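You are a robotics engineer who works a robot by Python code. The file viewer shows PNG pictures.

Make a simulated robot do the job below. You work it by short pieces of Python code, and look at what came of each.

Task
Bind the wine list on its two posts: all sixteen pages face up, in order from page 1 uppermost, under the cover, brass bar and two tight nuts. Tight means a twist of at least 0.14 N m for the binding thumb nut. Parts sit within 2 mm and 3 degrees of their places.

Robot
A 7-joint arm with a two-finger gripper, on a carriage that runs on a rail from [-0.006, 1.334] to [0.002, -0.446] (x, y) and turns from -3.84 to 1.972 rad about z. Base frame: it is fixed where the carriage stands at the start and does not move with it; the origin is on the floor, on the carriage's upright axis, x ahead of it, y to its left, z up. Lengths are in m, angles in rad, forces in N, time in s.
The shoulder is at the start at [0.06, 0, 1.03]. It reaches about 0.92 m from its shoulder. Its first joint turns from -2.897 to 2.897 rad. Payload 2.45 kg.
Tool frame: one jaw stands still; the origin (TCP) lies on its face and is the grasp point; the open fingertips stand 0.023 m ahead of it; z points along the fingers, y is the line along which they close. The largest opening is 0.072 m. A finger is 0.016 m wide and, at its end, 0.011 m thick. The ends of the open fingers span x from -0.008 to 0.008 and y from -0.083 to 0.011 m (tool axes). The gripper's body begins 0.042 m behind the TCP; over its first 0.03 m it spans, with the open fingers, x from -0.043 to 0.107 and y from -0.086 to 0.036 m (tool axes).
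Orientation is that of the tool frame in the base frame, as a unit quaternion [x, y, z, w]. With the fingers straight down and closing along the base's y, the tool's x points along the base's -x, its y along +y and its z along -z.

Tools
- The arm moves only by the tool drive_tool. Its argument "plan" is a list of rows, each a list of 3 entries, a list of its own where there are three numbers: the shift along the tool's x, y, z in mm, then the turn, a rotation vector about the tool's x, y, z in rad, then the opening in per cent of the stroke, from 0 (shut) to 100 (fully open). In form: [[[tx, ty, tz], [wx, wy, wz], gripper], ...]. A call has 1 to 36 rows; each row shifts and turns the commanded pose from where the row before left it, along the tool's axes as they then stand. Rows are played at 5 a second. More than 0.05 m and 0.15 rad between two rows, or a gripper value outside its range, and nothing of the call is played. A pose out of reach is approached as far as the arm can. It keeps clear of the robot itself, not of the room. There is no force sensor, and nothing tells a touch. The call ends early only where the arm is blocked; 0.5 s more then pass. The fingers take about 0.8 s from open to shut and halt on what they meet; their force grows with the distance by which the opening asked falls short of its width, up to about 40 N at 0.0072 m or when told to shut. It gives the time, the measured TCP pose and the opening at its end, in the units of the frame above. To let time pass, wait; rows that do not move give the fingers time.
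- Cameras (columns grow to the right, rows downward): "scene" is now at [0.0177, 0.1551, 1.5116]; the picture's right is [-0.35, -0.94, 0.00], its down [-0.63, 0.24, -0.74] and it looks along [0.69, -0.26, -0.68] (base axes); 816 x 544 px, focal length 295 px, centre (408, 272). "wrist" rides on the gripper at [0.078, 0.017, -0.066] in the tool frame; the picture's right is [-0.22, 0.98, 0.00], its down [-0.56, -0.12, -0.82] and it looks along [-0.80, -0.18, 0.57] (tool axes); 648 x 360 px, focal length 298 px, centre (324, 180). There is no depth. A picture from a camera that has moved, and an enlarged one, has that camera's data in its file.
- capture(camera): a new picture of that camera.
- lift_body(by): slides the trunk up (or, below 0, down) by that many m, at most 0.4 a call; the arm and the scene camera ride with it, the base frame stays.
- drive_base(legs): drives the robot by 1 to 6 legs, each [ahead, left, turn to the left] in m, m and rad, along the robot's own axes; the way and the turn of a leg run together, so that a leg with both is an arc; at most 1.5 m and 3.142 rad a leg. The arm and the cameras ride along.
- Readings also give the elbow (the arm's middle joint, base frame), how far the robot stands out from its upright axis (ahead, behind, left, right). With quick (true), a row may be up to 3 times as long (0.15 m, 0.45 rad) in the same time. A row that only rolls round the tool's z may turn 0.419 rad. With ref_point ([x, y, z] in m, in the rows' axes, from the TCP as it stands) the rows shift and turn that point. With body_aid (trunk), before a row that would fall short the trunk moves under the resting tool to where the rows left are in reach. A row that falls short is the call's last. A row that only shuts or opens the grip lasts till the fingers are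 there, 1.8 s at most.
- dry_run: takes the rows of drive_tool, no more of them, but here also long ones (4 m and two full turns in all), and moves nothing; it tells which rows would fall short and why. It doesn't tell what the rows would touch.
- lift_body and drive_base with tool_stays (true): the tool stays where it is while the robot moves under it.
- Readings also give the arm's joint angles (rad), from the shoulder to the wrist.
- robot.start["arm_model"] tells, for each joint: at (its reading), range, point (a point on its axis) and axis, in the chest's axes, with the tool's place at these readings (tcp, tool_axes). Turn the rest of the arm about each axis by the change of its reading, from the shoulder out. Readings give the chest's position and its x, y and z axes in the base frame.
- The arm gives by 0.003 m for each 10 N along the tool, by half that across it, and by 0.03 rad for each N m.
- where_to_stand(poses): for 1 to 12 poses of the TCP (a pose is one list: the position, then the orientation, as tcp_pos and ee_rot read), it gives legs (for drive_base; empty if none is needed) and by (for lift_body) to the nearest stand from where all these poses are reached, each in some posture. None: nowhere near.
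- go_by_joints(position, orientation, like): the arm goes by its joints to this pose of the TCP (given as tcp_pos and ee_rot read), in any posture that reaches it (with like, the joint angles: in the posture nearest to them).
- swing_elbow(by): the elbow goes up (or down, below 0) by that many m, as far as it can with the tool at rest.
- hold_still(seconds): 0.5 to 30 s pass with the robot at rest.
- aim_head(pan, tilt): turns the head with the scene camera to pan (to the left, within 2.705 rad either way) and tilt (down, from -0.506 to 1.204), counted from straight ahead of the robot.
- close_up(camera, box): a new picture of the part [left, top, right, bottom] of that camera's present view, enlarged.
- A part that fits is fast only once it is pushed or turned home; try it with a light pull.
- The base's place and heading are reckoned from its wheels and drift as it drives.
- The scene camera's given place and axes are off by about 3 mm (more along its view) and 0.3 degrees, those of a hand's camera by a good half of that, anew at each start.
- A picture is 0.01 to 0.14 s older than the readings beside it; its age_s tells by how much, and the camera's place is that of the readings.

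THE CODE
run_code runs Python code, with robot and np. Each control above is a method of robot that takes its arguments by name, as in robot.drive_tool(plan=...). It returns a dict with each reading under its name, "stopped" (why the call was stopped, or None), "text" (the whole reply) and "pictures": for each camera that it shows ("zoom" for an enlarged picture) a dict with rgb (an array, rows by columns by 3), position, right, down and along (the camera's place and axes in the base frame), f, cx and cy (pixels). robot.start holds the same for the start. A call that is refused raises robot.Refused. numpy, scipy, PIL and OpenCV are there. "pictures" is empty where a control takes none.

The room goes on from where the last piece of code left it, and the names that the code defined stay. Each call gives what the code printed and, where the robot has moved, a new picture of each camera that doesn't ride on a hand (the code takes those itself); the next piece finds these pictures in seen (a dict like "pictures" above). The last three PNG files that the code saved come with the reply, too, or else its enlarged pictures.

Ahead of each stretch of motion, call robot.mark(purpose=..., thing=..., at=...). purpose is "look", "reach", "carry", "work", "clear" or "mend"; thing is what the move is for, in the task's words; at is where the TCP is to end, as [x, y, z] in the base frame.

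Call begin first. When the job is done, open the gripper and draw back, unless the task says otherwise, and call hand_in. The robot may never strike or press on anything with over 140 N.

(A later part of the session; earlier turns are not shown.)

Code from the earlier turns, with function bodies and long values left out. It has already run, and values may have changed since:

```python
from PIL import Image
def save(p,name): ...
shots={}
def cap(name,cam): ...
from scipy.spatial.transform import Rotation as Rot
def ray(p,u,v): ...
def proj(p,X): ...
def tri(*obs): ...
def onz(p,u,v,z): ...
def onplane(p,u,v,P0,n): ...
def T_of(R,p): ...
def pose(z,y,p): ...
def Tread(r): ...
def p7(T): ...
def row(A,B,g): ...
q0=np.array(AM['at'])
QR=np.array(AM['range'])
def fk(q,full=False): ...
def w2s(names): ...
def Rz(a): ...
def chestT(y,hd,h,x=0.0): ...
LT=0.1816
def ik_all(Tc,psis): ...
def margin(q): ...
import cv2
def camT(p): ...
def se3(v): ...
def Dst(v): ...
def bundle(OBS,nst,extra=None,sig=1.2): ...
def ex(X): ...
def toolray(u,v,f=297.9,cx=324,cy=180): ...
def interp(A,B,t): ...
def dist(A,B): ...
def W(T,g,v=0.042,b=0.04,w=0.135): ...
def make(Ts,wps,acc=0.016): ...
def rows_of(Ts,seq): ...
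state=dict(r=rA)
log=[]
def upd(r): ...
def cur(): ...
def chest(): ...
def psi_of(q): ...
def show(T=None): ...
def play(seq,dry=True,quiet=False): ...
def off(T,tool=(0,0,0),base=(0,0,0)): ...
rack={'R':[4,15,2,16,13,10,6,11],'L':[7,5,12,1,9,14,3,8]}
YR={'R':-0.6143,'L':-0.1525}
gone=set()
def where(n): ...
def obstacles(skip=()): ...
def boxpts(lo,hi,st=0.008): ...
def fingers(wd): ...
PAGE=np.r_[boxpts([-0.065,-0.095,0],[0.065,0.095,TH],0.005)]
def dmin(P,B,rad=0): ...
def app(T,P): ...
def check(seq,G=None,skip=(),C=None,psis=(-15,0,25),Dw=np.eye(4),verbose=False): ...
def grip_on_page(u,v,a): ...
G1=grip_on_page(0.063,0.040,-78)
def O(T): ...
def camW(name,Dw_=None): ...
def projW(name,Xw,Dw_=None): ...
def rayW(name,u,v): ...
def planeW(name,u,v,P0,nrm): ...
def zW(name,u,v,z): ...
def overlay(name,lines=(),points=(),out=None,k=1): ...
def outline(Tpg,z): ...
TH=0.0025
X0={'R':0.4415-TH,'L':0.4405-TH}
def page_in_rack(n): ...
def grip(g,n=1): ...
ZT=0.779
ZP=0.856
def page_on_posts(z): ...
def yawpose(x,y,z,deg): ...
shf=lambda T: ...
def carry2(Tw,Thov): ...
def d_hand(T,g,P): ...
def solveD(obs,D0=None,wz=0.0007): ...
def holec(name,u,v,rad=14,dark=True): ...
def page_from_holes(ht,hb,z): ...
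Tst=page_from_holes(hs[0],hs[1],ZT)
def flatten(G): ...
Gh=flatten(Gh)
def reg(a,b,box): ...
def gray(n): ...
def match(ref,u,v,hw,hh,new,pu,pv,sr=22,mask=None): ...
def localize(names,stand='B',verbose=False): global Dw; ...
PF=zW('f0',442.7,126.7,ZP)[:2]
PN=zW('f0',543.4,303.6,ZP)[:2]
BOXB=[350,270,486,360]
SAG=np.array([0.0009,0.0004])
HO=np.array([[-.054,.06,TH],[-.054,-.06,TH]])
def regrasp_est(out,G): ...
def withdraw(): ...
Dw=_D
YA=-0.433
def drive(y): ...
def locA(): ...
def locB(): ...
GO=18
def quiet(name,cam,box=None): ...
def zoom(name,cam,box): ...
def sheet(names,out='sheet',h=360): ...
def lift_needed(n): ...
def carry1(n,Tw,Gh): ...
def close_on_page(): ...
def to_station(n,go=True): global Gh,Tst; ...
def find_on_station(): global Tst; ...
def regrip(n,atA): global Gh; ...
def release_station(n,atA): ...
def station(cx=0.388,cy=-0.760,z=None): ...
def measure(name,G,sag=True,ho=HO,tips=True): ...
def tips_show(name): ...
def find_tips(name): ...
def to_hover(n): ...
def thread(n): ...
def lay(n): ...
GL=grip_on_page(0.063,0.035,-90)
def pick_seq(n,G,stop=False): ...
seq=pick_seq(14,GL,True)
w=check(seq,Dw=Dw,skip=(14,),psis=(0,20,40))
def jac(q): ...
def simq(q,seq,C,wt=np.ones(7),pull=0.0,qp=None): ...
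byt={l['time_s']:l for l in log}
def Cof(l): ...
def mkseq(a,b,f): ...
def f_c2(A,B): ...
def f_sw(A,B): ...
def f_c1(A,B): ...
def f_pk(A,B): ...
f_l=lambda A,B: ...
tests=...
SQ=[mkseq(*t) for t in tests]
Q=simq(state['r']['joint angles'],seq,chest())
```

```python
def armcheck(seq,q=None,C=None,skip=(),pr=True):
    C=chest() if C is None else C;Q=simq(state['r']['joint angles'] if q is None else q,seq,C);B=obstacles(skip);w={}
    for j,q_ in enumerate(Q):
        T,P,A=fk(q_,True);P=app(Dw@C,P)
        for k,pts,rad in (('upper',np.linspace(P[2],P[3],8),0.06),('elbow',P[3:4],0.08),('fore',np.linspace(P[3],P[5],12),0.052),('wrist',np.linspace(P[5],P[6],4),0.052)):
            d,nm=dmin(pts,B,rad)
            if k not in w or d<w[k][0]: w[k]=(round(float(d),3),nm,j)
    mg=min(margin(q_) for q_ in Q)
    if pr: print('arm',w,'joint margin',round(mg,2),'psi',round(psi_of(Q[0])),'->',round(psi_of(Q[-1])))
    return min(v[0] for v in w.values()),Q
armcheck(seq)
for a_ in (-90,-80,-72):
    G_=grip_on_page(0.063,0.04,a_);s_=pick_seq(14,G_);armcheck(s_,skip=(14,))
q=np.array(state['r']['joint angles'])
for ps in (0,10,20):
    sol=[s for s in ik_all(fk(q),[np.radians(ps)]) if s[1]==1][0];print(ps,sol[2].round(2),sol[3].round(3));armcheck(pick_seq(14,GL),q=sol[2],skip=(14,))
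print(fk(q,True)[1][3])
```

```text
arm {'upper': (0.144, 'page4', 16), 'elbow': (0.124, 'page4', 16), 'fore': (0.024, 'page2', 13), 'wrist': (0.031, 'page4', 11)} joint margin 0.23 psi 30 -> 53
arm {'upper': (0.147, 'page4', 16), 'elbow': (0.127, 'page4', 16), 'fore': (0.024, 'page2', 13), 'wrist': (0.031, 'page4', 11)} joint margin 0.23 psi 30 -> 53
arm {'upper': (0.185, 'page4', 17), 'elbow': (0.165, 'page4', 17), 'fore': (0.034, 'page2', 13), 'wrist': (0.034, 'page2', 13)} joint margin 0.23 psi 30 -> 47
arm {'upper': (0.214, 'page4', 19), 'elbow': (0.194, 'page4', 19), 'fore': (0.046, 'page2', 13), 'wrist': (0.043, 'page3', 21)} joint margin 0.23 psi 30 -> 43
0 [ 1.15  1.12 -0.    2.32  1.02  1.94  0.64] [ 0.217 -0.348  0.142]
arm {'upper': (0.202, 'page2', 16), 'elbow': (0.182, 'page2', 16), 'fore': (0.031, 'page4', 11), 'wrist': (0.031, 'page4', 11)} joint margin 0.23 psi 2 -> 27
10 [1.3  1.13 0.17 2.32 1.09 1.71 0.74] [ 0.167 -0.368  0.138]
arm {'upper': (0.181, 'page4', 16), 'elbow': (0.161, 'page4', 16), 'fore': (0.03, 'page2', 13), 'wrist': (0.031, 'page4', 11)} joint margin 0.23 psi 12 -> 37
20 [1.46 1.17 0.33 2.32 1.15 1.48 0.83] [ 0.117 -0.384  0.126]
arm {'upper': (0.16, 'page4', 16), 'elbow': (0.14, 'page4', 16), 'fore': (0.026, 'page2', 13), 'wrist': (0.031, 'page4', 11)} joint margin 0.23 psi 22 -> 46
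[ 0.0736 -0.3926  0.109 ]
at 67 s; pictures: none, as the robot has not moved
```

```python
GL=grip_on_page(0.063,0.033,-86)
seq=pick_seq(14,GL,True);d,Q=armcheck(seq)
robot.mark(purpose='reach',thing='page 14',at=list(O(page_in_rack(14)@GL)[:3,3]))
play(seq);zoom('k0','wrist',[200,0,520,220]);overlay('k0',[outline(page_in_rack(n),z) for n in (9,14,3) for z in (0,TH)],k=1.5)
```

```text
arm {'upper': (0.158, 'page4', 16), 'elbow': (0.138, 'page4', 16), 'fore': (0.027, 'page2', 13), 'wrist': (0.031, 'page4', 11)} joint margin 0.23 psi 30 -> 51
t=70.8 tcp=[ 0.6283 -0.1891  1.0159] w=0.0126 q=[0.86 1.21 0.99 1.43 0.16 1.48 0.67] psi=51 chest=[ 0.0017 -0.1623  1.0348] stop=None err_mm=[0.7 0.2 0.1] rot_mrad=[1.8 4.2 6.5]
at 71 s; pictures: scene, k0_o.png
```

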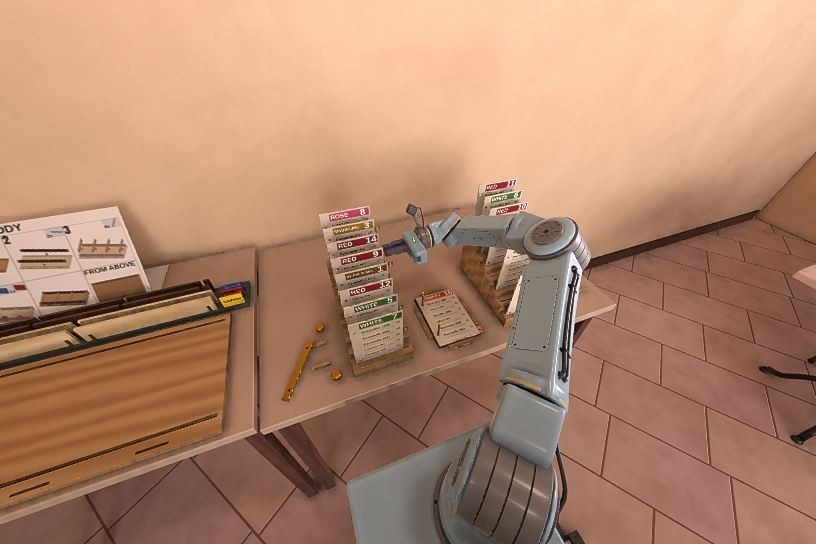

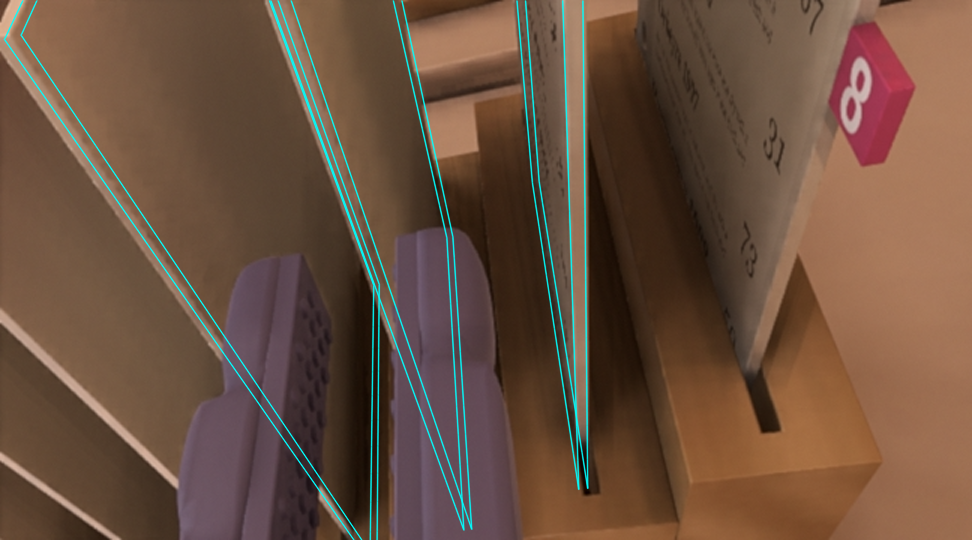

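```python
Tp=page_in_rack(14)@GL
play(make(cur(),[W(O(off(Tp,(0,0.0048,-0.012))),GO,v=0.014,b=0.008),W(O(off(Tp,(0,0.0012,0))),GO,v=0.01)]))
close_on_page()
def carry1(n,Tw,Gh):
    s,i=where(n);Ts=station(z=ZT+0.0012)@np.linalg.inv(Gh);up=off(Tw,base=(0,0,lift_needed(n)))
    wp=[W(off(Tw,base=(0,0,0.035)),0,v=0.02,b=0.01),W(up,0,v=0.036,b=0.03)]
    if s=='R':
        mid=interp(up,Ts,0.5);mid[:3,3]=[0.315,-0.80,min(up[2,3]-0.04,1.09)];wp+=[W(mid,0,b=0.09)]
    else:
        m0=interp(up,Ts,0.08);m0[:3,3]=[0.34,-0.30,min(up[2,3],1.12)];m1=interp(up,Ts,0.6);m1[:3,3]=[0.25,-0.68,0.95]
        wp+=[W(m0,0,b=0.09),W(m1,0,b=0.1)]
    wp+=[W(off(Ts,base=(-0.022,0.0 if s=='L' else -0.008,0.06)),0,b=0.035),W(off(Ts,base=(-0.002,0,0.016)),0,v=0.03,b=0.008),W(Ts,0,v=0.008)]
    return make(cur(),[dict(w,T=O(w['T'])) for w in wp])
def pagecheck(seq,G,skip):
    B=obstacles(skip);d=[dmin(app(Dw@T@G,PAGE),B) for T,g in seq];j=int(np.argmin([x[0] for x in d]));print('page clearance',round(d[j][0],3),d[j][1],j,'of',len(seq));return d[j][0]
def to_station(n,go=True):
    global Gh,Tst
    Tw=Dw@cur();Gh=flatten(np.linalg.inv(Tw)@page_in_rack(n));seq=carry1(n,Tw,Gh)
    k0=next(k for k,(T,g) in enumerate(seq) if (Dw@T)[2,3]>Tw[2,3]+0.045);k1=next(k for k,(T,g) in enumerate(seq) if (Dw@T)[2,3]<ZT+0.035)
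    a=pagecheck(seq[k0:k1],Gh,(n,));b,Q=armcheck(seq,skip=(n,))
    if a<0.011 or b<0.012: raise RuntimeError('clearance')
    if not go: return seq
    robot.mark(purpose='carry',thing=f'page {n}, to the table edge for a regrip at its foot',at=list(seq[-1][0][:3,3]))
    play(seq);Tst=Dw@cur()@Gh;print('page at',Tst[:3,3],'tilt mrad',(Tst[:2,2]*1000).round(1))
seq=to_station(14,False);print(len(seq),robot.dry_run(plan=rows_of(cur(),seq[1::2]))['text'])
```

```text
t=72.0 tcp=[ 0.6223 -0.1487  1.012 ] w=0.0126 q=[0.83 1.19 1.   1.52 0.26 1.35 0.66] psi=51 chest=[ 0.0017 -0.1623  1.0348] stop=None err_mm=[-1.7  0.7 -1. ] rot_mrad=[-0.2 -4.1 -3.2]
t=72.8 tcp=[ 0.6218 -0.1486  1.012 ] w=0.0032 q=[0.83 1.19 0.99 1.52 0.26 1.35 0.66] psi=51 chest=[ 0.0016 -0.1623  1.0348] stop=None
page clearance 0.025 stepL6 0 of 29
arm {'upper': (0.172, 'page4', 0), 'elbow': (0.152, 'page4', 0), 'fore': (0.083, 'page13', 0), 'wrist': (0.048, 'page3', 0)} joint margin 0.45 psi 51 -> 14
35 every row is in reach
at 73 s; pictures: scene
```

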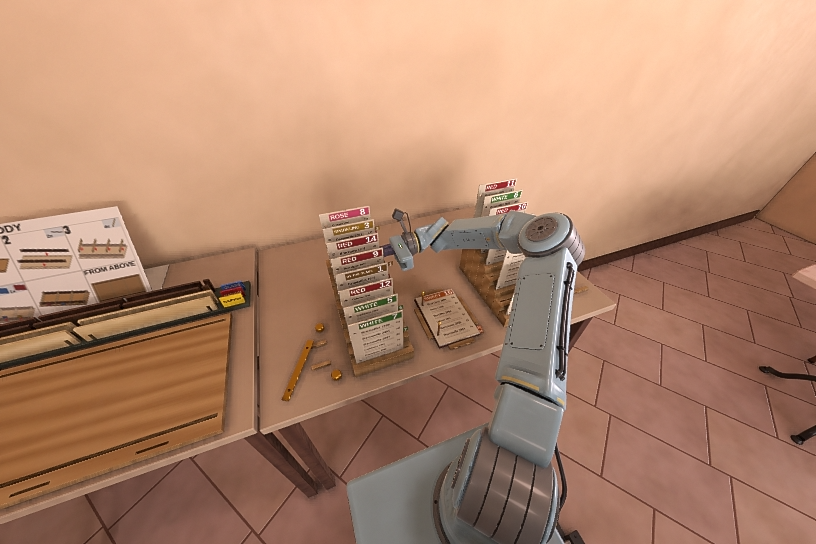

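```python
to_station(14)
zoom('k1','scene',[500,260,650,360]);overlay('k1',[outline(Tst,TH)],points=app(Tst,HO))
```

```text
page clearance 0.025 stepL6 0 of 29
arm {'upper': (0.172, 'page4', 0), 'elbow': (0.152, 'page4', 0), 'fore': (0.083, 'page13', 0), 'wrist': (0.048, 'page3', 0)} joint margin 0.45 psi 51 -> 14
t=80.1 tcp=[ 0.3283 -0.7915  0.7795] w=0.0025 q=[1.53 1.57 0.23 0.87 0.88 1.71 1.77] psi=14 chest=[ 0.0005 -0.1631  1.0312] stop=None err_mm=[ 1.6 -0.1 -0.7] rot_mrad=[ -0.5 -13.    2.6]
page at [ 0.3895 -0.7599  0.7803] tilt mrad [-13.    0.5]
at 80 s; pictures: scene, k1_o.png
```

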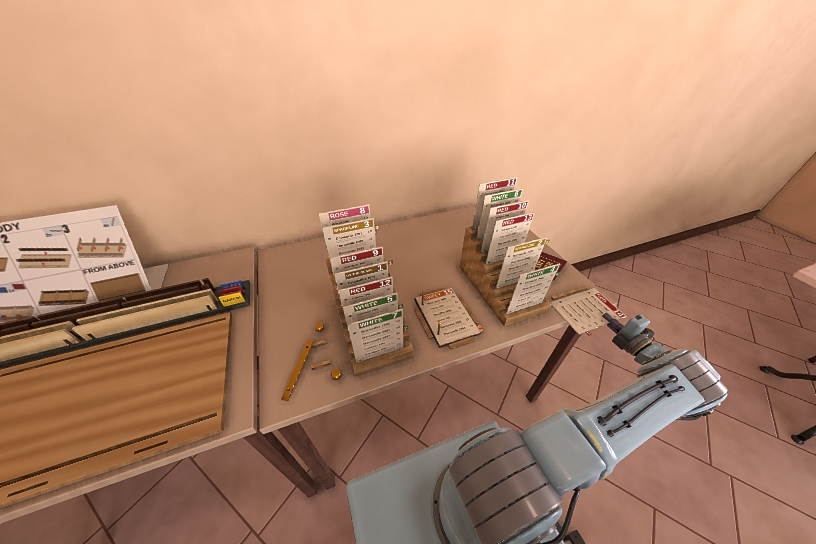

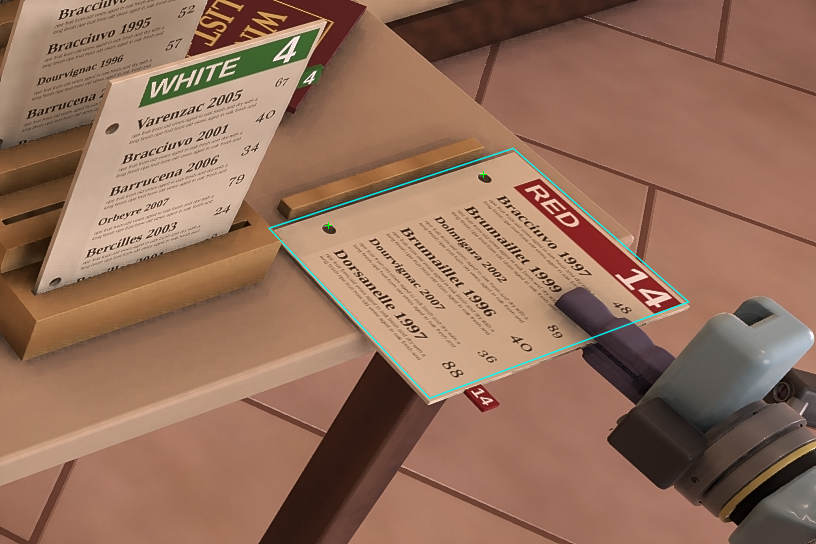

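```python
def correct_pose(out,z):
    """shift (and turn only if needed) so that the holes stand over the posts, the lower hole's underside at z"""
    Tw=Dw@cur();d=out[:,:2]-[PF,PN];m=out.mean(0);yaw=-(d[0,1]-d[1,1])/0.12
    R=Rz(yaw if abs(yaw)>0.007 else 0.0);pit=(out[0,2]-out[1,2])/0.12
    if abs(pit)>0.014: R=Rot.from_rotvec([0,pit,0]).as_matrix()@R
    tgt=np.r_[(PF+PN)/2,z+TH]
    return T_of(R@Tw[:3,:3],tgt+R@(Tw[:3,3]-m))
def thread(n):
    out=measure('m0',Gh);Gm=regrasp_est(out,Gh);c=np.abs(out[:,:2]-[PF,PN]).max()
    if c>0.003:
        play(make(cur(),[W(O(correct_pose(out,ZP+0.004)),0,v=0.004)]))
        out=measure('m1',Gm,sag=False)
    zoom('m2','wrist',[300,0,380,50])
    play(make(cur(),[W(O(correct_pose(out,ZP+0.002)),0,v=0.002,b=0.0005),W(O(correct_pose(out,ZP-0.009)),0,v=0.003)]))
    if not tips_show('m3'): sheet(['m2','m3']);raise RuntimeError('tips not through')
def upd_posts():
    global PF,PN
    tp=find_tips('lb0');print('tips moved',[(((t[0]-P)*1000).round(2).tolist(),round(t[1],2)) if t else None for t,P in zip(tp,(PF,PN))])
    if all(t and t[1]>0.8 for t in tp): PF,PN=tp[0][0],tp[1][0]
release_station(14,False);regrip(14,False);upd_posts()
to_hover(14);thread(14);lay(14);sheet(['g0','m2','m3','m4'],h=300)
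```

```text
swing clearance 0.01
t=84.1 tcp=[ 0.2863 -0.5993  0.7736] w=0.0127 q=[ 1.75  1.63  0.7   2.2   1.83  2.34 -0.23] psi=57 chest=[ 0.0024 -0.163   1.0362] stop=None err_mm=[ 0.2  0.1 -0.9] rot_mrad=[ 1.7 14.7 -4.4]
loc n=9 D=[-1.09 -0.62  0.09 -0.09] maxres=0.35
station holes vs expected mm [[-2.4, 0.4], [-1.9, 0.5]]
t=85.8 tcp=[ 0.3404 -0.6618  0.7794] w=0.0127 q=[1.68 1.6  0.8  1.98 2.12 2.04 0.01] psi=58 chest=[ 0.0018 -0.1625  1.0322] stop=None err_mm=[-0.   1.8  0.1] rot_mrad=[-4.8 -5.2  6.2]
t=86.6 tcp=[ 0.3408 -0.662   0.7806] w=0.0033 q=[1.68 1.6  0.8  1.98 2.12 2.04 0.01] psi=58 chest=[ 0.0017 -0.1624  1.0322] stop=None
tips moved [([-0.03, 0.08], 0.96), ([-0.13, 0.12], 0.86)]
t=91.1 tcp=[ 0.4253 -0.3728  0.8644] w=0.0027 q=[1.56 1.29 0.68 2.31 1.42 1.09 0.89] psi=42 chest=[ 0.0017 -0.1625  1.0324] stop=None err_mm=[ 1.8 -2.4  0.8] rot_mrad=[ 2.8  1.5 -5.4]
loc n=3 D=[-1.08 -1.14  1.47 -0.04] maxres=0.42
holes-posts mm [[1.62, -2.13], [1.53, -1.84]] gap [7.5 8.2] vs model [[2.6, 2.3], [1.8, 2.1]] spacing 120.8
t=92.8 tcp=[ 0.4229 -0.3686  0.8486] w=0.0027 q=[1.56 1.34 0.66 2.29 1.4  1.07 0.87] psi=44 chest=[ 0.0012 -0.1618  1.0353] stop=None err_mm=[-0.8  2.2  1. ] rot_mrad=[0. 0. 0.]
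tip blue/red [0.14, 0.12]
t=96.0 tcp=[ 0.3628 -0.3926  0.8503] w=0.0128 q=[1.7  1.29 0.59 2.33 1.2  1.1  0.96] psi=38 chest=[ 0.0006 -0.1621  1.034 ] stop=None err_mm=[ 1.  -0.1 -2.8] rot_mrad=[ 0.4 -2.   2. ]
at 96 s; pictures: scene, sheet.png
```

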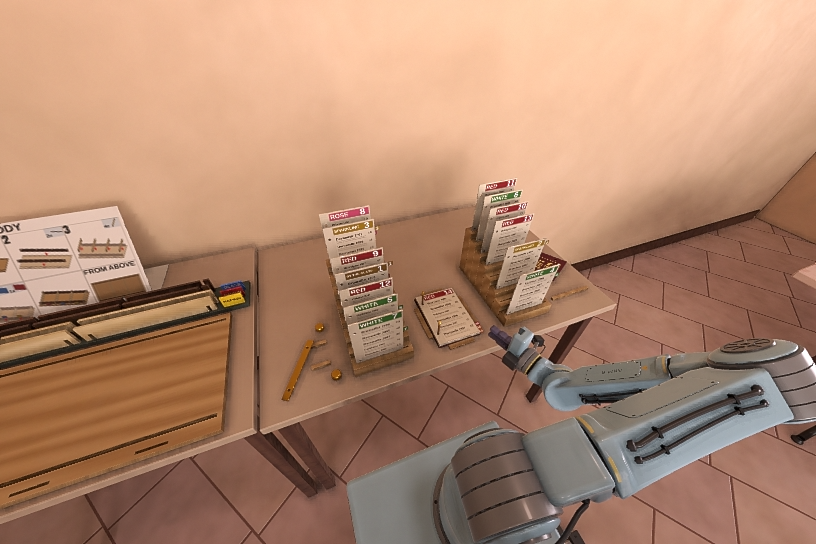

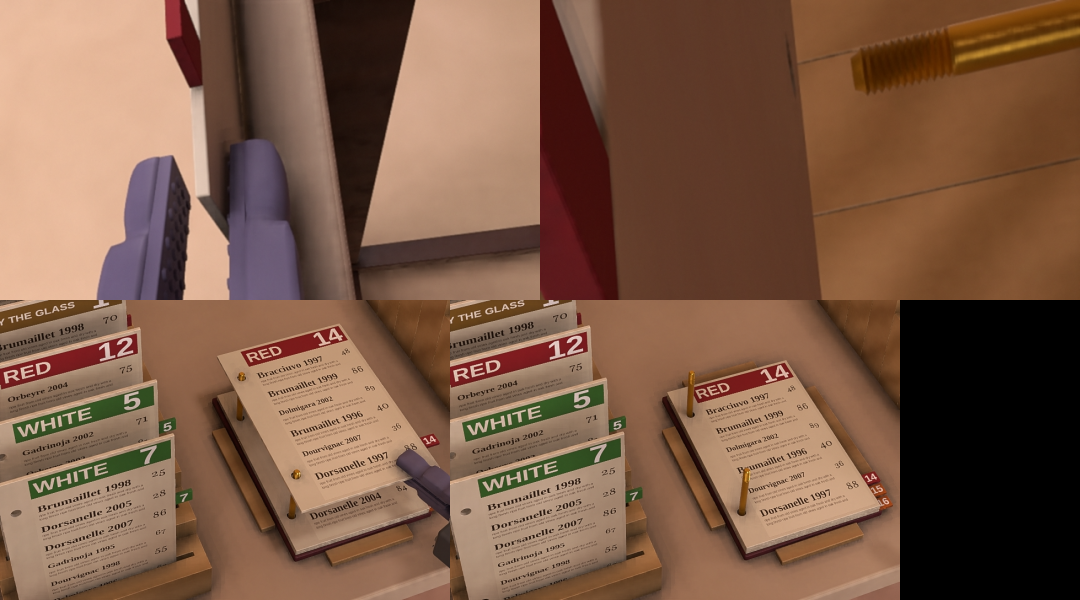

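```python
FF=np.array([-0.0027,-0.0017,0])
def thread(n):
    out=measure('m0',Gh);Gm=regrasp_est(out,Gh);c=np.abs(out[:,:2]-[PF,PN]).max()
    if c>0.002:
        play(make(cur(),[W(O(correct_pose(out,ZP+0.004)),0,v=0.004)]),quiet=True)
        out=measure('m1',Gm,sag=False)
    zoom('m2','wrist',[300,0,380,50])
    play(make(cur(),[W(O(correct_pose(out,ZP+0.002)),0,v=0.002,b=0.0005),W(O(correct_pose(out,ZP-0.009)),0,v=0.003)]))
    if not tips_show('m3'): sheet(['m2','m3']);raise RuntimeError('tips not through')
def verify_station(atA):
    global Tst
    (locA if atA else locB)();nm='la0' if atA else 'lb1'
    Tst=Dw@cur()@Gh;hp=app(Tst,HO);hs=[]
    for h in hp:
        c=holec(nm,*projW(nm,h),15)
        if c is None or not 13<c[3]<19: raise RuntimeError(f'station hole {c}')
        hs.append(zW(nm,c[0],c[1],ZT+TH+0.0008))
    Tst=page_from_holes(hs[0],hs[1],Tst[2,3]);print('on edge at',Tst[:3,3],'yaw',round(Tst[0,1],4))
    if not(0.385<Tst[0,3]<0.3935 and ZT-0.002<Tst[2,3]<ZT+0.004): raise RuntimeError('station place')
def fetch(n,G=None):
    s,i=where(n);atA=s=='R';G=(G1 if atA else GL) if G is None else G
    robot.mark(purpose='reach',thing=f'page {n}',at=list(O(page_in_rack(n)@G)[:3,3]))
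    if atA and state['r']['chest position'][1]>-0.3: drive(YA)
    (locA if atA else locB)()
    seq=pick_seq(n,G);d,Q=armcheck(seq,skip=(n,));w=check(seq[:-5],Dw=Dw,psis=())
    if d<0.018 or w['fingers'][0]<0.005 or w['body'][0]<0.008: raise RuntimeError('pick clearance')
    play(seq);zoom('k0','wrist',[200,0,520,220]);close_on_page();to_station(n);verify_station(atA)
def bind(n):
    atA=state['r']['chest position'][1]<-0.3
    release_station(n,atA);regrip(n,atA);upd_posts();to_hover(n);thread(n);lay(n)
fetch(13);bind(13);sheet(['k0','la0','m3','m4'],h=300)
```

```text
t=97.8 tcp=[ 0.3645 -0.6658  0.8509] w=0.0128 q=[1.7  1.29 0.59 2.32 1.2  1.1  0.97] psi=38 chest=[ 0.0013 -0.4341  1.0323] stop=None
loc n=10 D=[-1.55 -0.58 -1.46 -0.04] maxres=1.02
arm {'upper': (0.19, 'page4', 16), 'elbow': (0.174, 'page4', 16), 'fore': (0.082, 'table', 6), 'wrist': (0.046, 'page10', 20)} joint margin 0.28 psi 39 -> 60
16 rows {'body': (0.0471, 'table', 0), 'fingers': (0.0195, 'page13', 15), 'wrist': (0.0669, 'table', 4), 'joint': (-1.0, None, 0)}
t=102.4 tcp=[ 0.5874 -0.6071  1.0025] w=0.0128 q=[ 1.1   1.3   1.13  1.28 -0.32  1.75  0.73] psi=61 chest=[ 0.0014 -0.4349  1.0336] stop=None err_mm=[-1.3  3.8  2.5] rot_mrad=[-1.9  1.5  3.4]
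t=103.1 tcp=[ 0.5875 -0.6069  1.0024] w=0.003 q=[ 1.1   1.3   1.13  1.28 -0.32  1.75  0.73] psi=61 chest=[ 0.0014 -0.4349  1.0336] stop=None
page clearance 0.023 page2 5 of 21
arm {'upper': (0.206, 'page4', 0), 'elbow': (0.191, 'page4', 0), 'fore': (0.109, 'page10', 1), 'wrist': (0.043, 'page10', 1)} joint margin 0.57 psi 61 -> 30
t=108.9 tcp=[ 0.3326 -0.8037  0.7806] w=0.003 q=[1.72 1.39 0.44 1.9  0.95 1.33 1.18] psi=29 chest=[ 0.0021 -0.4335  1.0344] stop=None err_mm=[ 1.4 -2.4  0.4] rot_mrad=[ 0.6 -6.   6.7]
page at [ 0.3891 -0.762   0.7809] tilt mrad [-6.  -0.6]
loc n=7 D=[-1.7  -0.62 -0.93  0.14] maxres=0.69
on edge at [ 0.3919 -0.7613  0.7811] yaw 0.0019
swing clearance 0.008
t=112.9 tcp=[ 0.2711 -0.872   0.7734] w=0.013 q=[ 1.98  1.8   0.86  2.22  1.84  2.06 -0.31] psi=74 chest=[ 0.0031 -0.4355  1.033 ] stop=None err_mm=[-1.1  2.1 -1. ] rot_mrad=[ 6.2  5.4 -4.6]
t=115.0 tcp=[ 0.2709 -0.596   0.7727] w=0.013 q=[ 1.98  1.8   0.86  2.22  1.84  2.06 -0.31] psi=74 chest=[ 0.0005 -0.158   1.0318] stop=None
loc n=8 D=[-1.1  -0.15 -0.78 -0.05] maxres=0.85
station holes vs expected mm [[0.1, -0.2], [0.0, -0.1]]
t=116.6 tcp=[ 0.3446 -0.6667  0.7782] w=0.013 q=[ 1.8   1.75  0.98  1.96  2.1   1.86 -0.13] psi=74 chest=[ 0.0004 -0.1564  1.0316] stop=None err_mm=[-0.5 -0.6 -1.1] rot_mrad=[ 0.5 -2.8  2.9]
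t=117.4 tcp=[ 0.3451 -0.6665  0.7803] w=0.0032 q=[ 1.8   1.75  0.98  1.96  2.1   1.86 -0.13] psi=74 chest=[ 0.0003 -0.1563  1.0317] stop=None
tips moved [([-0.01, 0.02], 0.94), ([0.14, 0.07], 0.9)]
t=121.9 tcp=[ 0.4265 -0.3718  0.8634] w=0.0028 q=[1.69 1.41 0.83 2.29 1.46 0.83 0.96] psi=54 chest=[-0.0002 -0.1576  1.0349] stop=None err_mm=[ 0.7 -0.8 -0.2] rot_mrad=[-0.1 12.2  0.1]
loc n=3 D=[-1.65 -0.9   1.96 -0.07] maxres=0.39
holes-posts mm [[0.98, -0.88], [0.36, -0.74]] gap [4.5 6.5] vs model [[3.9, 0.7], [2.7, 1.2]] spacing 121.2
t=123.6 tcp=[ 0.4255 -0.3705  0.8464] w=0.0028 q=[1.69 1.46 0.8  2.26 1.41 0.84 0.94] psi=55 chest=[ 0.     -0.1577  1.0348] stop=None err_mm=[-0.4  0.5 -0.9] rot_mrad=[ 2.  -0.6 -1.2]
tip blue/red [0.16, 0.14]
t=126.7 tcp=[ 0.3641 -0.3923  0.8512] w=0.0127 q=[1.83 1.4  0.73 2.31 1.19 0.88 1.07] psi=49 chest=[-0.0001 -0.1577  1.0354] stop=None err_mm=[-1.4  0.2 -1.1] rot_mrad=[0. 0. 0.]
at 127 s; pictures: scene, sheet.png
```

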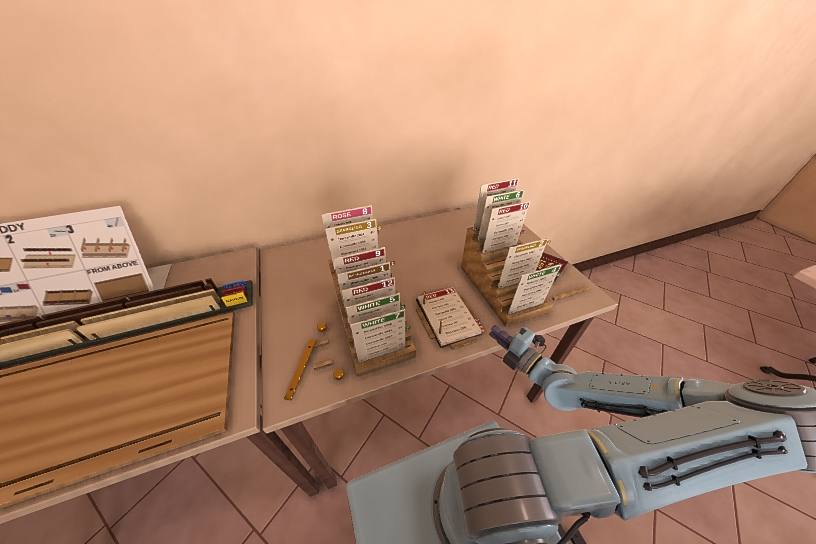

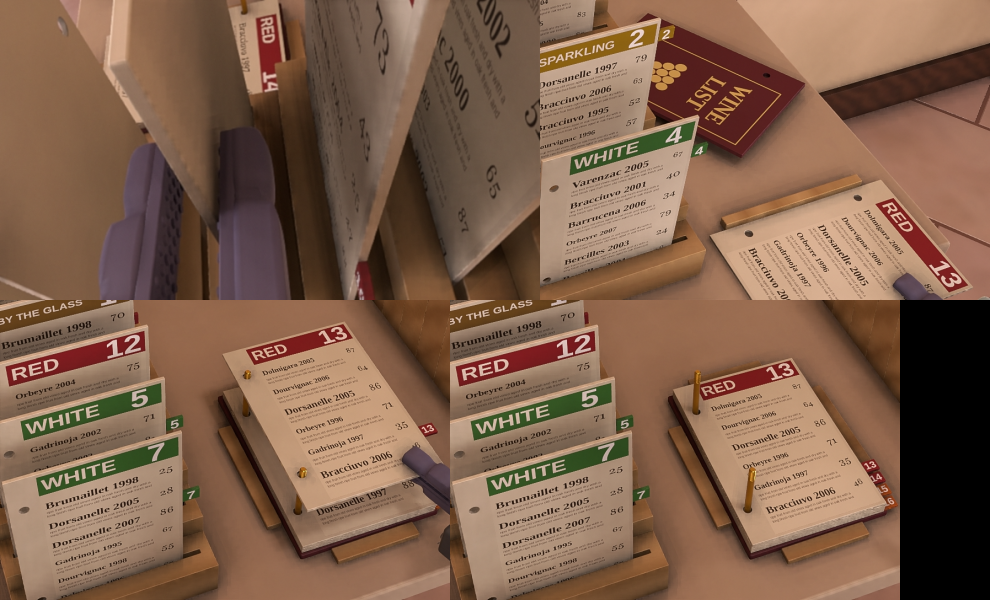

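```python
CMD=cur()
def play(seq,dry=True,quiet=False,absolute=None):
    """long moves are laid on the tracked commanded pose, short ones on the measured pose"""
    global CMD
    T0_=cur();N=len(seq)
    if absolute is None: absolute=dist(T0_,seq[-1][0])[0]>0.09
    ofs=np.linalg.inv(T0_)@CMD
    if absolute:
        dp=CMD[:3,3]-T0_[:3,3];dr=Rot.from_matrix(CMD[:3,:3]@T0_[:3,:3].T).as_rotvec();s2=[]
        for k,(T,g) in enumerate(seq):
            f=float(np.clip(1-(k-3)/max(1,0.5*N),0,1));s2.append((T_of(Rot.from_rotvec(dr*f).as_matrix()@T[:3,:3],T[:3,3]+dp*f),g))
        R=rows_of(CMD,s2)
    else: R=rows_of(T0_,seq)
    for k in range(0,len(R),36):
        if dry:
            d=robot.dry_run(plan=R[k:k+36])
            if 'every row' not in d['text']: raise RuntimeError(d['text'])
        r=upd(robot.drive_tool(plan=R[k:k+36]))
        if r['stopped']: CMD=cur();show();raise RuntimeError(r['text'])
        for t,w_,g in R[k:k+36]: CMD=CMD@T_of(Rot.from_rotvec(w_).as_matrix(),np.array(t)/1000)
    CMD=interp(CMD,cur(),0.25)
    if not quiet: show(seq[-1][0])
    return r
def drive(y):
    global CMD
    A=cur();upd(robot.drive_base(legs=[[0,float(y-state['r']['chest position'][1]),0]]));CMD=cur()@interp(np.linalg.inv(A)@CMD,np.eye(4),0.5)
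def raise_elbow(ps=0):
    global CMD
    q=np.array(state['r']['joint angles']);sol=[s for s in ik_all(fk(q),[np.radians(ps)]) if s[1]==1][0]
    by=float(sol[3][2]-fk(q,True)[1][3][2]);upd(robot.swing_elbow(by=by));CMD=cur();print('elbow by',round(by,3));show()
def station(cx=None,cy=-0.760,z=None):
    if cx is None: cx=0.3865 if state['r']['chest position'][1]<-0.3 else 0.3905
    return T_of(np.array([[-1,0,0],[0,-1,0],[0,0,1.]]),[cx,cy,ZT if z is None else z])
robot.mark(purpose='reach',thing='page 12',at=list(O(page_in_rack(12)@GL)[:3,3]))
raise_elbow(5)
locB();seq=pick_seq(12,GL);armcheck(seq,skip=(12,));check(seq[:-5],Dw=Dw,psis=(20,));check(seq,Dw=Dw,psis=(20,),skip=(12,));
```

```text
elbow by 0.092
t=128.3 tcp=[ 0.3644 -0.3926  0.851 ] w=0.0127 q=[1.33 1.15 0.19 2.31 1.08 1.68 0.75] psi=11 chest=[-0.0001 -0.1576  1.0349] stop=None
loc n=7 D=[-1.21 -0.62  0.48 -0.01] maxres=0.30
arm {'upper': (0.208, 'page4', 18), 'elbow': (0.188, 'page4', 18), 'fore': (0.026, 'page4', 12), 'wrist': (0.032, 'page4', 12)} joint margin 0.27 psi 13 -> 36
15 rows {'body': (0.0407, 'post1', 11), 'fingers': (0.0206, 'page12', 14), 'wrist': (0.0203, 'page4', 12), 'joint': (0.2664, None, 0), 'arm': (0.0221, 'page4', 12)}
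20 rows {'body': (0.0204, 'page1', 19), 'fingers': (0.0067, 'page5', 19), 'wrist': (0.0203, 'page4', 12), 'joint': (0.2664, None, 0), 'arm': (0.0221, 'page4', 12)}
at 128 s; pictures: scene, 239_zoom.png, 240_zoom.png
```

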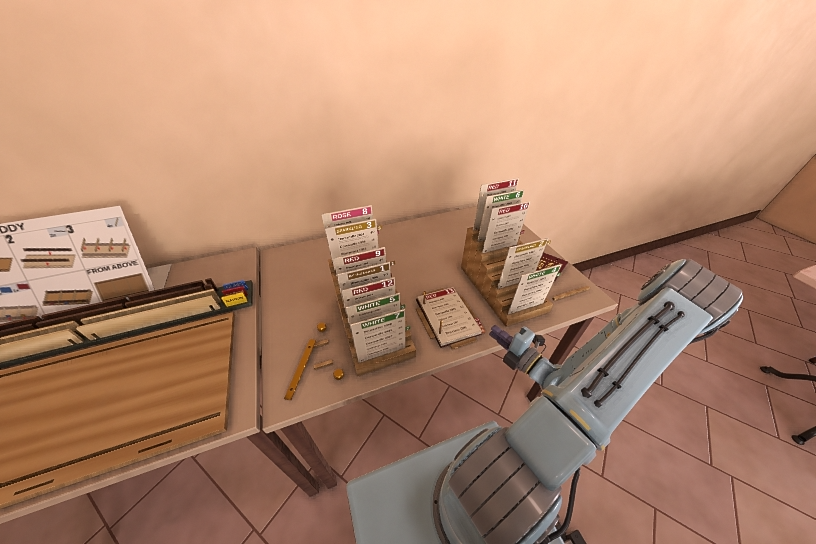

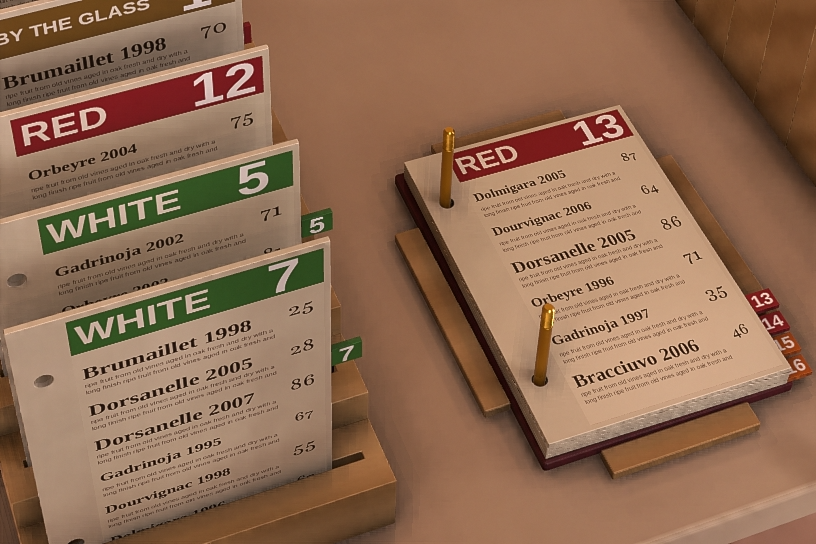

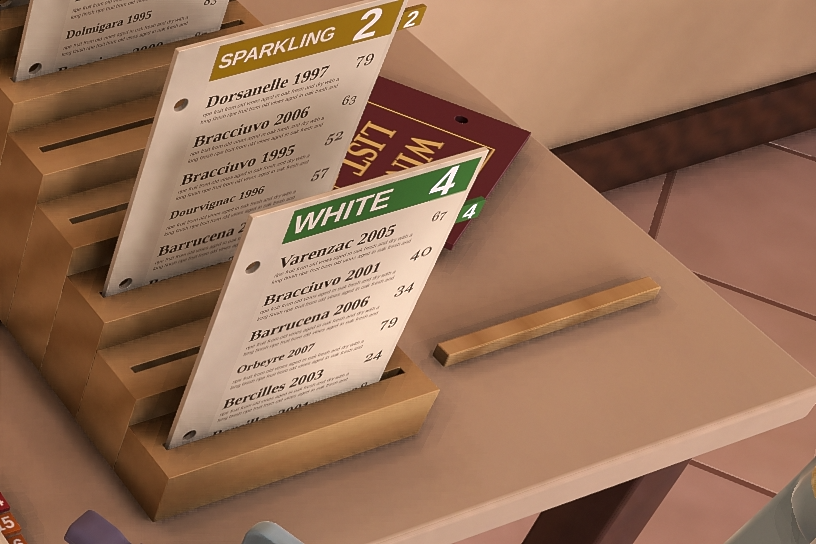

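```python
fetch(12);bind(12);sheet(['k0','lb1','m3','m4'],h=300)
```

```text
loc n=7 D=[-1.19 -0.6   0.4  -0.02] maxres=0.31
arm {'upper': (0.208, 'page4', 18), 'elbow': (0.188, 'page4', 18), 'fore': (0.026, 'page4', 12), 'wrist': (0.032, 'page4', 12)} joint margin 0.27 psi 13 -> 36
15 rows {'body': (0.0407, 'post1', 11), 'fingers': (0.0206, 'page12', 14), 'wrist': (0.0203, 'page4', 12), 'joint': (-1.0, None, 0)}
t=132.7 tcp=[ 0.5143 -0.1488  0.9522] w=0.0127 q=[0.88 1.06 0.73 1.91 0.47 1.35 0.22] psi=36 chest=[ 0.0014 -0.1577  1.0319] stop=None err_mm=[-1.6  0.6 -0.8] rot_mrad=[ 0.8 -3.1 -2.5]
t=133.3 tcp=[ 0.5143 -0.1488  0.9522] w=0.0032 q=[0.88 1.06 0.73 1.91 0.47 1.35 0.22] psi=36 chest=[ 0.0014 -0.1577  1.0319] stop=None
page clearance 0.024 page4 25 of 27
arm {'upper': (0.22, 'page4', 0), 'elbow': (0.2, 'page4', 0), 'fore': (0.089, 'page2', 0), 'wrist': (0.048, 'page1', 2)} joint margin 0.45 psi 36 -> -14
t=140.2 tcp=[ 0.3312 -0.7909  0.7809] w=0.0026 q=[ 1.34  1.59 -0.25  0.83  1.19  2.02  1.66] psi=-15 chest=[ 0.0018 -0.1576  1.0329] stop=None err_mm=[2.1 0.8 0.7] rot_mrad=[-2.8 -5.1  2.4]
page at [ 0.3925 -0.759   0.7811] tilt mrad [-5.1  2.8]
loc n=8 D=[-1.   -0.87  0.99  0.06] maxres=0.63
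on edge at [ 0.3895 -0.7586  0.7812] yaw -0.0005
swing clearance 0.009
t=144.3 tcp=[ 0.288  -0.6002  0.7738] w=0.0128 q=[1.21 1.35 0.18 2.19 2.14 2.59 0.36] psi=13 chest=[ 0.0017 -0.1576  1.0329] stop=None err_mm=[ 2.3 -0.8 -0.6] rot_mrad=[ 4.2  0.7 -1.3]
loc n=9 D=[-0.94 -0.72  0.63 -0.04] maxres=1.35
station holes vs expected mm [[0.2, -0.4], [0.0, -0.3]]
t=146.0 tcp=[ 0.3414 -0.6639  0.781 ] w=0.0128 q=[1.33 1.36 0.38 1.97 2.37 2.15 0.44] psi=26 chest=[ 0.0018 -0.1575  1.0329] stop=None err_mm=[-0.9 -0.3  1.8] rot_mrad=[-4.4  0.7 -1.1]
t=146.8 tcp=[ 0.3414 -0.6639  0.781 ] w=0.0029 q=[1.34 1.36 0.39 1.97 2.37 2.15 0.44] psi=26 chest=[ 0.0018 -0.1575  1.0329] stop=None
tips moved [([0.1, 0.27], 0.96), ([0.06, 0.63], 0.91)]
t=151.2 tcp=[ 0.4255 -0.3708  0.862 ] w=0.0029 q=[1.15 1.11 0.21 2.29 1.25 1.72 0.76] psi=12 chest=[ 0.0018 -0.1576  1.0329] stop=None err_mm=[ 0.2  0.4 -1.5] rot_mrad=[ 1.2 -0.8  5.7]
loc n=3 D=[-1.04 -1.15  1.55 -0.04] maxres=0.42
Traceback (most recent call last):
  File "code52", line 1, in <module>
    fetch(12);bind(12);sheet(['k0','lb1','m3','m4'],h=300)
              ~~~~^^^^
  File "code50", line 30, in bind
    release_station(n,atA);regrip(n,atA);upd_posts();to_hover(n);thread(n);lay(n)
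                                                                 ~~~~~~^^^
  File "code50", line 3, in thread
    out=measure('m0',Gh);Gm=regrasp_est(out,Gh);c=np.abs(out[:,:2]-[PF,PN]).max()
  File "code41", line 6, in measure
    if c is None or not(13<c[3]<19.5): raise RuntimeError(f'hole not found {c}')
                                       ^^^^^^^^^^^^^^^^^^^^^^^^^^^^^^^^^^^^^^^^^
RuntimeError: hole not found None
at 151 s; pictures: scene, 255_zoom.png, 258_zoom.png, 262_zoom.png
```

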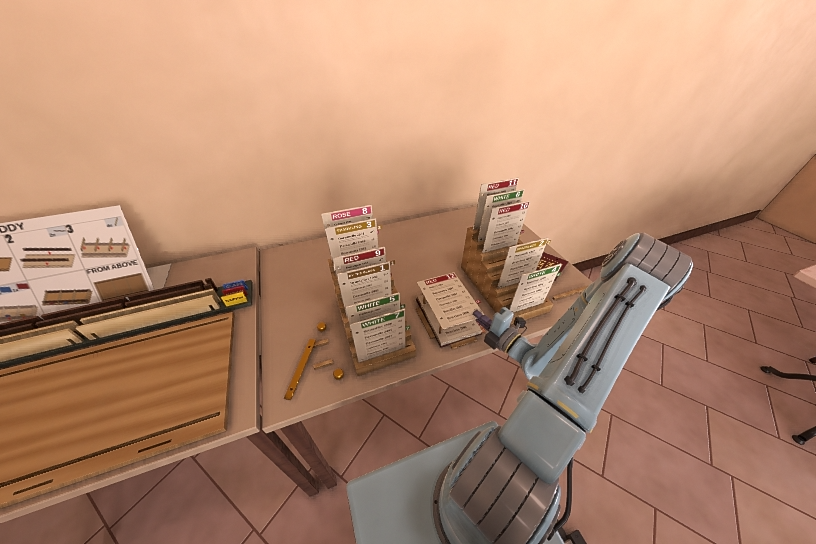

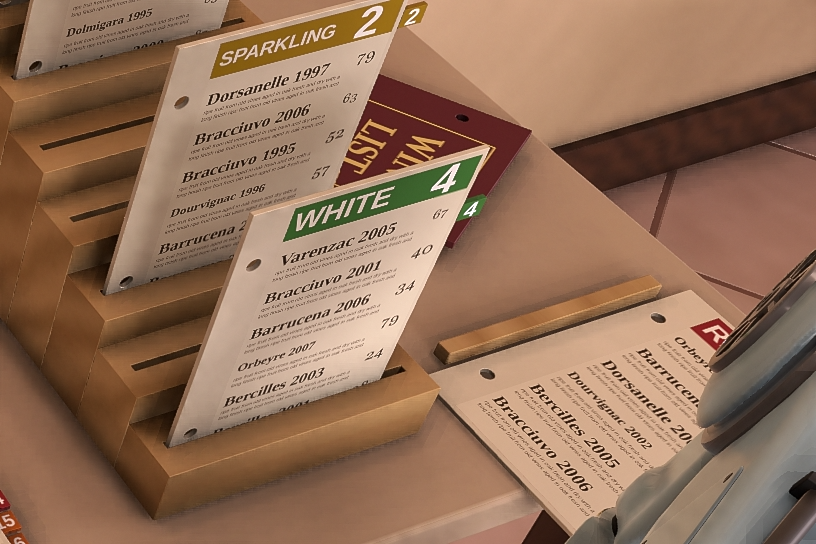

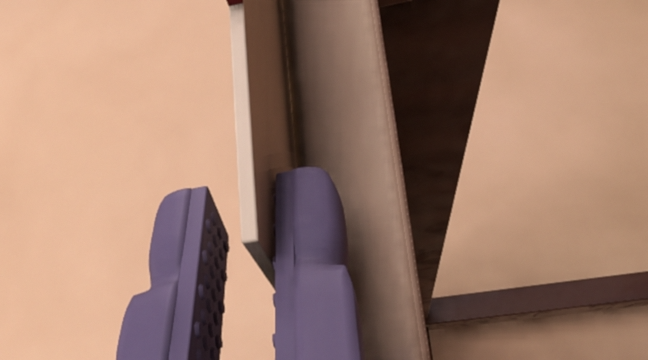

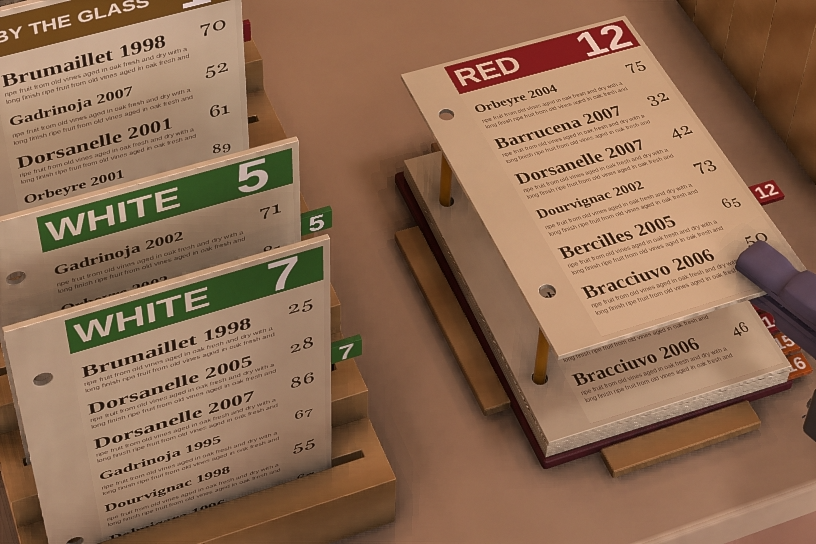

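```python
from scipy.ndimage import map_coordinates
def findhole(name,h,rad=0.004,sr=12,clip=28):
    """centre (world, at height h[2]) of a level hole of known size near h; score 0..1"""
    im=cv2.GaussianBlur(shots[name]['rgb'].astype(np.float32),(0,0),0.6)
    th=np.linspace(0,2*np.pi,40,endpoint=False);c0=projW(name,h)
    rim=projW(name,h+rad*np.c_[np.cos(th),np.sin(th),0*th])-c0;nr=rim/np.linalg.norm(rim,axis=1)[:,None]
    def samp(P): return np.stack([map_coordinates(im[...,k],[P[...,1],P[...,0]],order=1) for k in range(3)],-1)
    def score(C):
        o1=samp(C[:,None]+rim+1.6*nr);o2=samp(C[:,None]+rim+3.2*nr);i1=samp(C[:,None]+rim-1.3*nr)
        bg=np.median(o2,axis=1)[:,None]
        dv=lambda a:np.minimum(np.abs(a-bg).mean(-1),clip)/clip
        return (dv(i1)-dv(o1)-0.3*dv(o2)).mean(1)
    c=c0
    for st,n_ in ((1.0,sr),(0.2,7)):
        g=np.arange(-n_,n_+1)*st;C=c+np.stack(np.meshgrid(g,g),-1).reshape(-1,2);s=score(C);b=s.max()
        c=C[s.argmax()] if st==1 else C[s>b-0.02].mean(0)
    return zW(name,c[0],c[1],h[2]),float(b),c
for nm in ('h0','h4'):
    for uv in ([443,112],[545,290] if nm=='h0' else [547,298]):
        c=holec(nm,*uv,16);print(np.round(c[:2],1),findhole(nm,zW(nm,*uv,0.864))[1:])
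def measure(name,G,sag=True,ho=HO,**kw):
    zoom(name,'scene',BOXB);localize([name]);hp=app(Dw@cur()@G,ho);hp[:,2]-=SAG*sag
    f=[findhole(name,h,**kw) for h in hp];out=np.array([x[0] for x in f]);sp=np.linalg.norm(out[0]-out[1])
    print('holes-posts mm',((out[:,:2]-[PF,PN])*1000).round(2).tolist(),'gap',((out[:,2]-ho[:,2]-ZP)*1000).round(1),'vs model',((out-hp)[:,:2]*1000).round(1).tolist(),'spacing',round(sp*1000,1),'score',[round(x[1],2) for x in f])
    if min(x[1] for x in f)<0.3 or abs(sp-0.1206)>0.0018: raise RuntimeError('hole not found')
    return out
thread(12);lay(12);sheet(['m3','m4'],h=300)
```

```text
[442.6 109.5] (0.9343982934951782, array([442.0632, 109.0526]))
[544.  284.1] (0.9240114092826843, array([543.6222, 283.1852]))
[445.3 120.7] (0.9260410070419312, array([444.8522, 120.4435]))
[546.9 298.5] (0.9233106374740601, array([546.5, 297.6]))
loc n=3 D=[-1.04 -1.18  1.6  -0.05] maxres=0.43
holes-posts mm [[2.02, 1.14], [1.46, 0.62]] gap [5.3 5.7] vs model [[5.5, 1.5], [4.4, 1.7]] spacing 121.1 score [0.94, 0.91]
loc n=3 D=[-1.05 -1.02  1.32 -0.05] maxres=0.50
holes-posts mm [[-2.11, 0.77], [-1.98, 0.4]] gap [6.6 6.9] vs model [[-1.3, 1.4], [-1.7, 1.3]] spacing 120.4 score [0.95, 0.93]
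t=153.7 tcp=[ 0.4254 -0.3713  0.8463] w=0.0029 q=[1.15 1.15 0.21 2.27 1.25 1.72 0.75] psi=12 chest=[ 0.0018 -0.1575  1.0328] stop=None err_mm=[ 0.4  1.6 -1.4] rot_mrad=[2.  0.3 2. ]
tip blue/red [0.13, 0.12]
t=157.3 tcp=[ 0.364  -0.3933  0.8515] w=0.0128 q=[1.29 1.13 0.14 2.31 1.07 1.74 0.74] psi=8 chest=[ 0.0019 -0.1575  1.0328] stop=None err_mm=[0.4 0.4 0.1] rot_mrad=[-2.3  1.6  0. ]
at 157 s; pictures: scene, sheet.png
```

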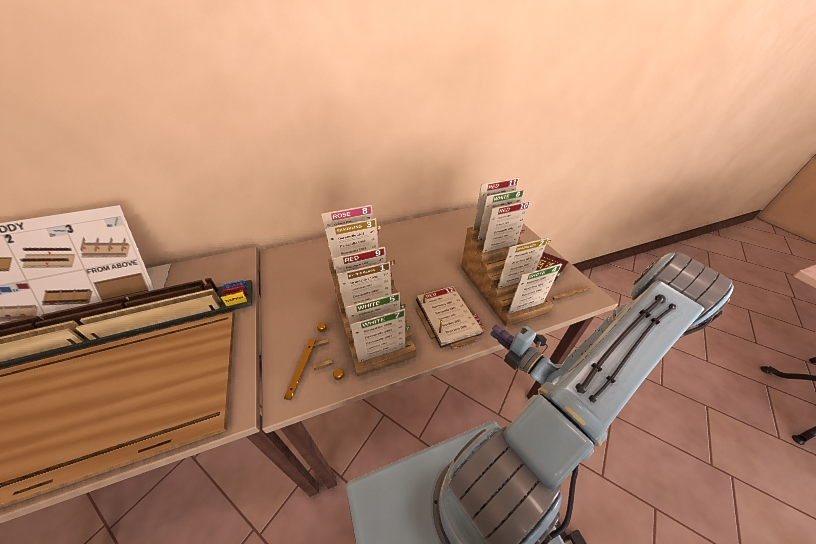

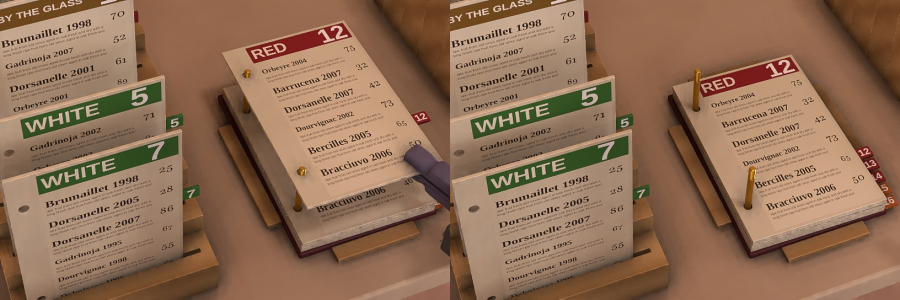

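```python
shots['tipref']=shots['m2'];p=shots['tipref'];print(p['f'],p['cx'],p['cy'])
im=p['rgb'][20:200,260:500];Image.fromarray(cv2.resize(im,None,fx=3,fy=3,interpolation=cv2.INTER_CUBIC)).save('t.png')
```

```text
2144.6 208.8 1296.0
at 157 s; pictures: t.png
```

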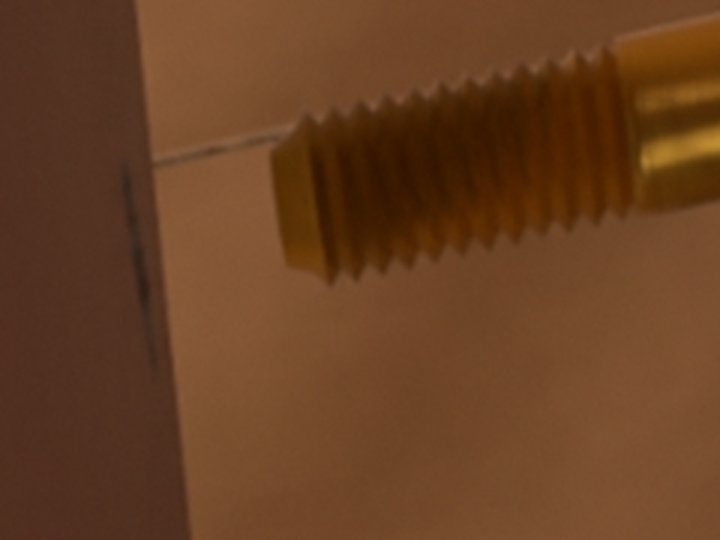

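```python
def gap_wrist(name='m2'):
    zoom(name,'wrist',[300,0,380,50]);A=shots['tipref']['rgb'].astype(np.float32);B=shots[name]['rgb'].astype(np.float32)
    f=lambda I:cv2.GaussianBlur(I[...,2]/(I[...,0]+1),(0,0),1.0)
    t=f(A)[48:122,343:420];R=cv2.matchTemplate(f(B),t,cv2.TM_CCOEFF_NORMED);j,i=np.unravel_index(R.argmax(),R.shape)
    if R.max()<0.75: return None
    u,v=i+352.7-343,j+88.7-48;s=np.arange(5,130,0.5);G=cv2.GaussianBlur(B[...,0],(0,0),1.0)
    pr=np.mean([map_coordinates(G,[v+0.212*s+k,u-0.977*s+0.11*k],order=1) for k in range(-14,15,2)],0)
    d=pr[4:]-pr[:-4];k=d.argmin()
    if d[k]>-8: return None
    return (s[k+2]+8)/8.4/1000
shots['t_']=shots['tipref']
def measure(name,G,sag=True,ho=HO,**kw):
    zoom(name,'scene',BOXB);localize([name]);hp=app(Dw@cur()@G,ho);hp[:,2]-=SAG*sag
    g=gap_wrist();g0=hp[0,2]-ho[0,2]-ZP
    if g is not None and abs(g-g0)<0.003: hp[:,2]+=g-g0
    f=[findhole(name,h,**kw) for h in hp];out=np.array([x[0] for x in f]);sp=np.linalg.norm(out[0]-out[1])
    print('holes-posts mm',((out[:,:2]-[PF,PN])*1000).round(2).tolist(),'gap read/seen',round(g0*1000,1),g and round(g*1000,1),'vs model',((out-hp)[:,:2]*1000).round(1).tolist(),'spacing',round(sp*1000,1),'score',[round(x[1],2) for x in f])
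    if min(x[1] for x in f)<0.3 or abs(sp-0.1206)>0.0018: raise RuntimeError('hole not found')
    return out
def thread(n):
    out=measure('m0',Gh);Gm=regrasp_est(out,Gh);c=np.abs(out[:,:2]-[PF,PN]).max()
    if c>0.0025:
        play(make(cur(),[W(O(correct_pose(out,ZP+0.004)),0,v=0.004)]),quiet=True)
        out=measure('m1',Gm,sag=False)
    play(make(cur(),[W(O(correct_pose(out,ZP+0.002)),0,v=0.002,b=0.0005),W(O(correct_pose(out,ZP-0.009)),0,v=0.003)]))
    if not tips_show('m3'): sheet(['m2','m3']);raise RuntimeError('tips not through')
FF=np.array([-0.0031,-0.0016,0])
# page 11: test from the present stand by shifting the targets
sv=(Dw.copy(),)
q=np.array(state['r']['joint angles']);CA=off(chest(),base=(0,YA-chest()[1,3],0))
for a_,v_ in((-78,0.04),(-68,0.05),(-62,0.06)):
    G_=grip_on_page(0.063,v_,a_);Tp=page_in_rack(11)@G_
    for dz in (0,lift_needed(11)):
        Wp=app(off(Tp,base=(0,0,dz)),[0,0,-LT]);print(a_,round(dz,3),Wp,round(np.linalg.norm(Wp-app(CA,[0.06,0,0])),3))
```

```text
-78 0 [ 0.6935 -0.7899  1.0978] 0.728
-78 0.21 [ 0.6935 -0.7899  1.3078] 0.776
-68 0 [ 0.6935 -0.7807  1.138 ] 0.729
-68 0.21 [ 0.6935 -0.7807  1.348 ] 0.787
-62 0 [ 0.6935 -0.7726  1.1653] 0.729
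-62 0.21 [ 0.6935 -0.7726  1.3753] 0.795
at 157 s; pictures: none, as the robot has not moved
```

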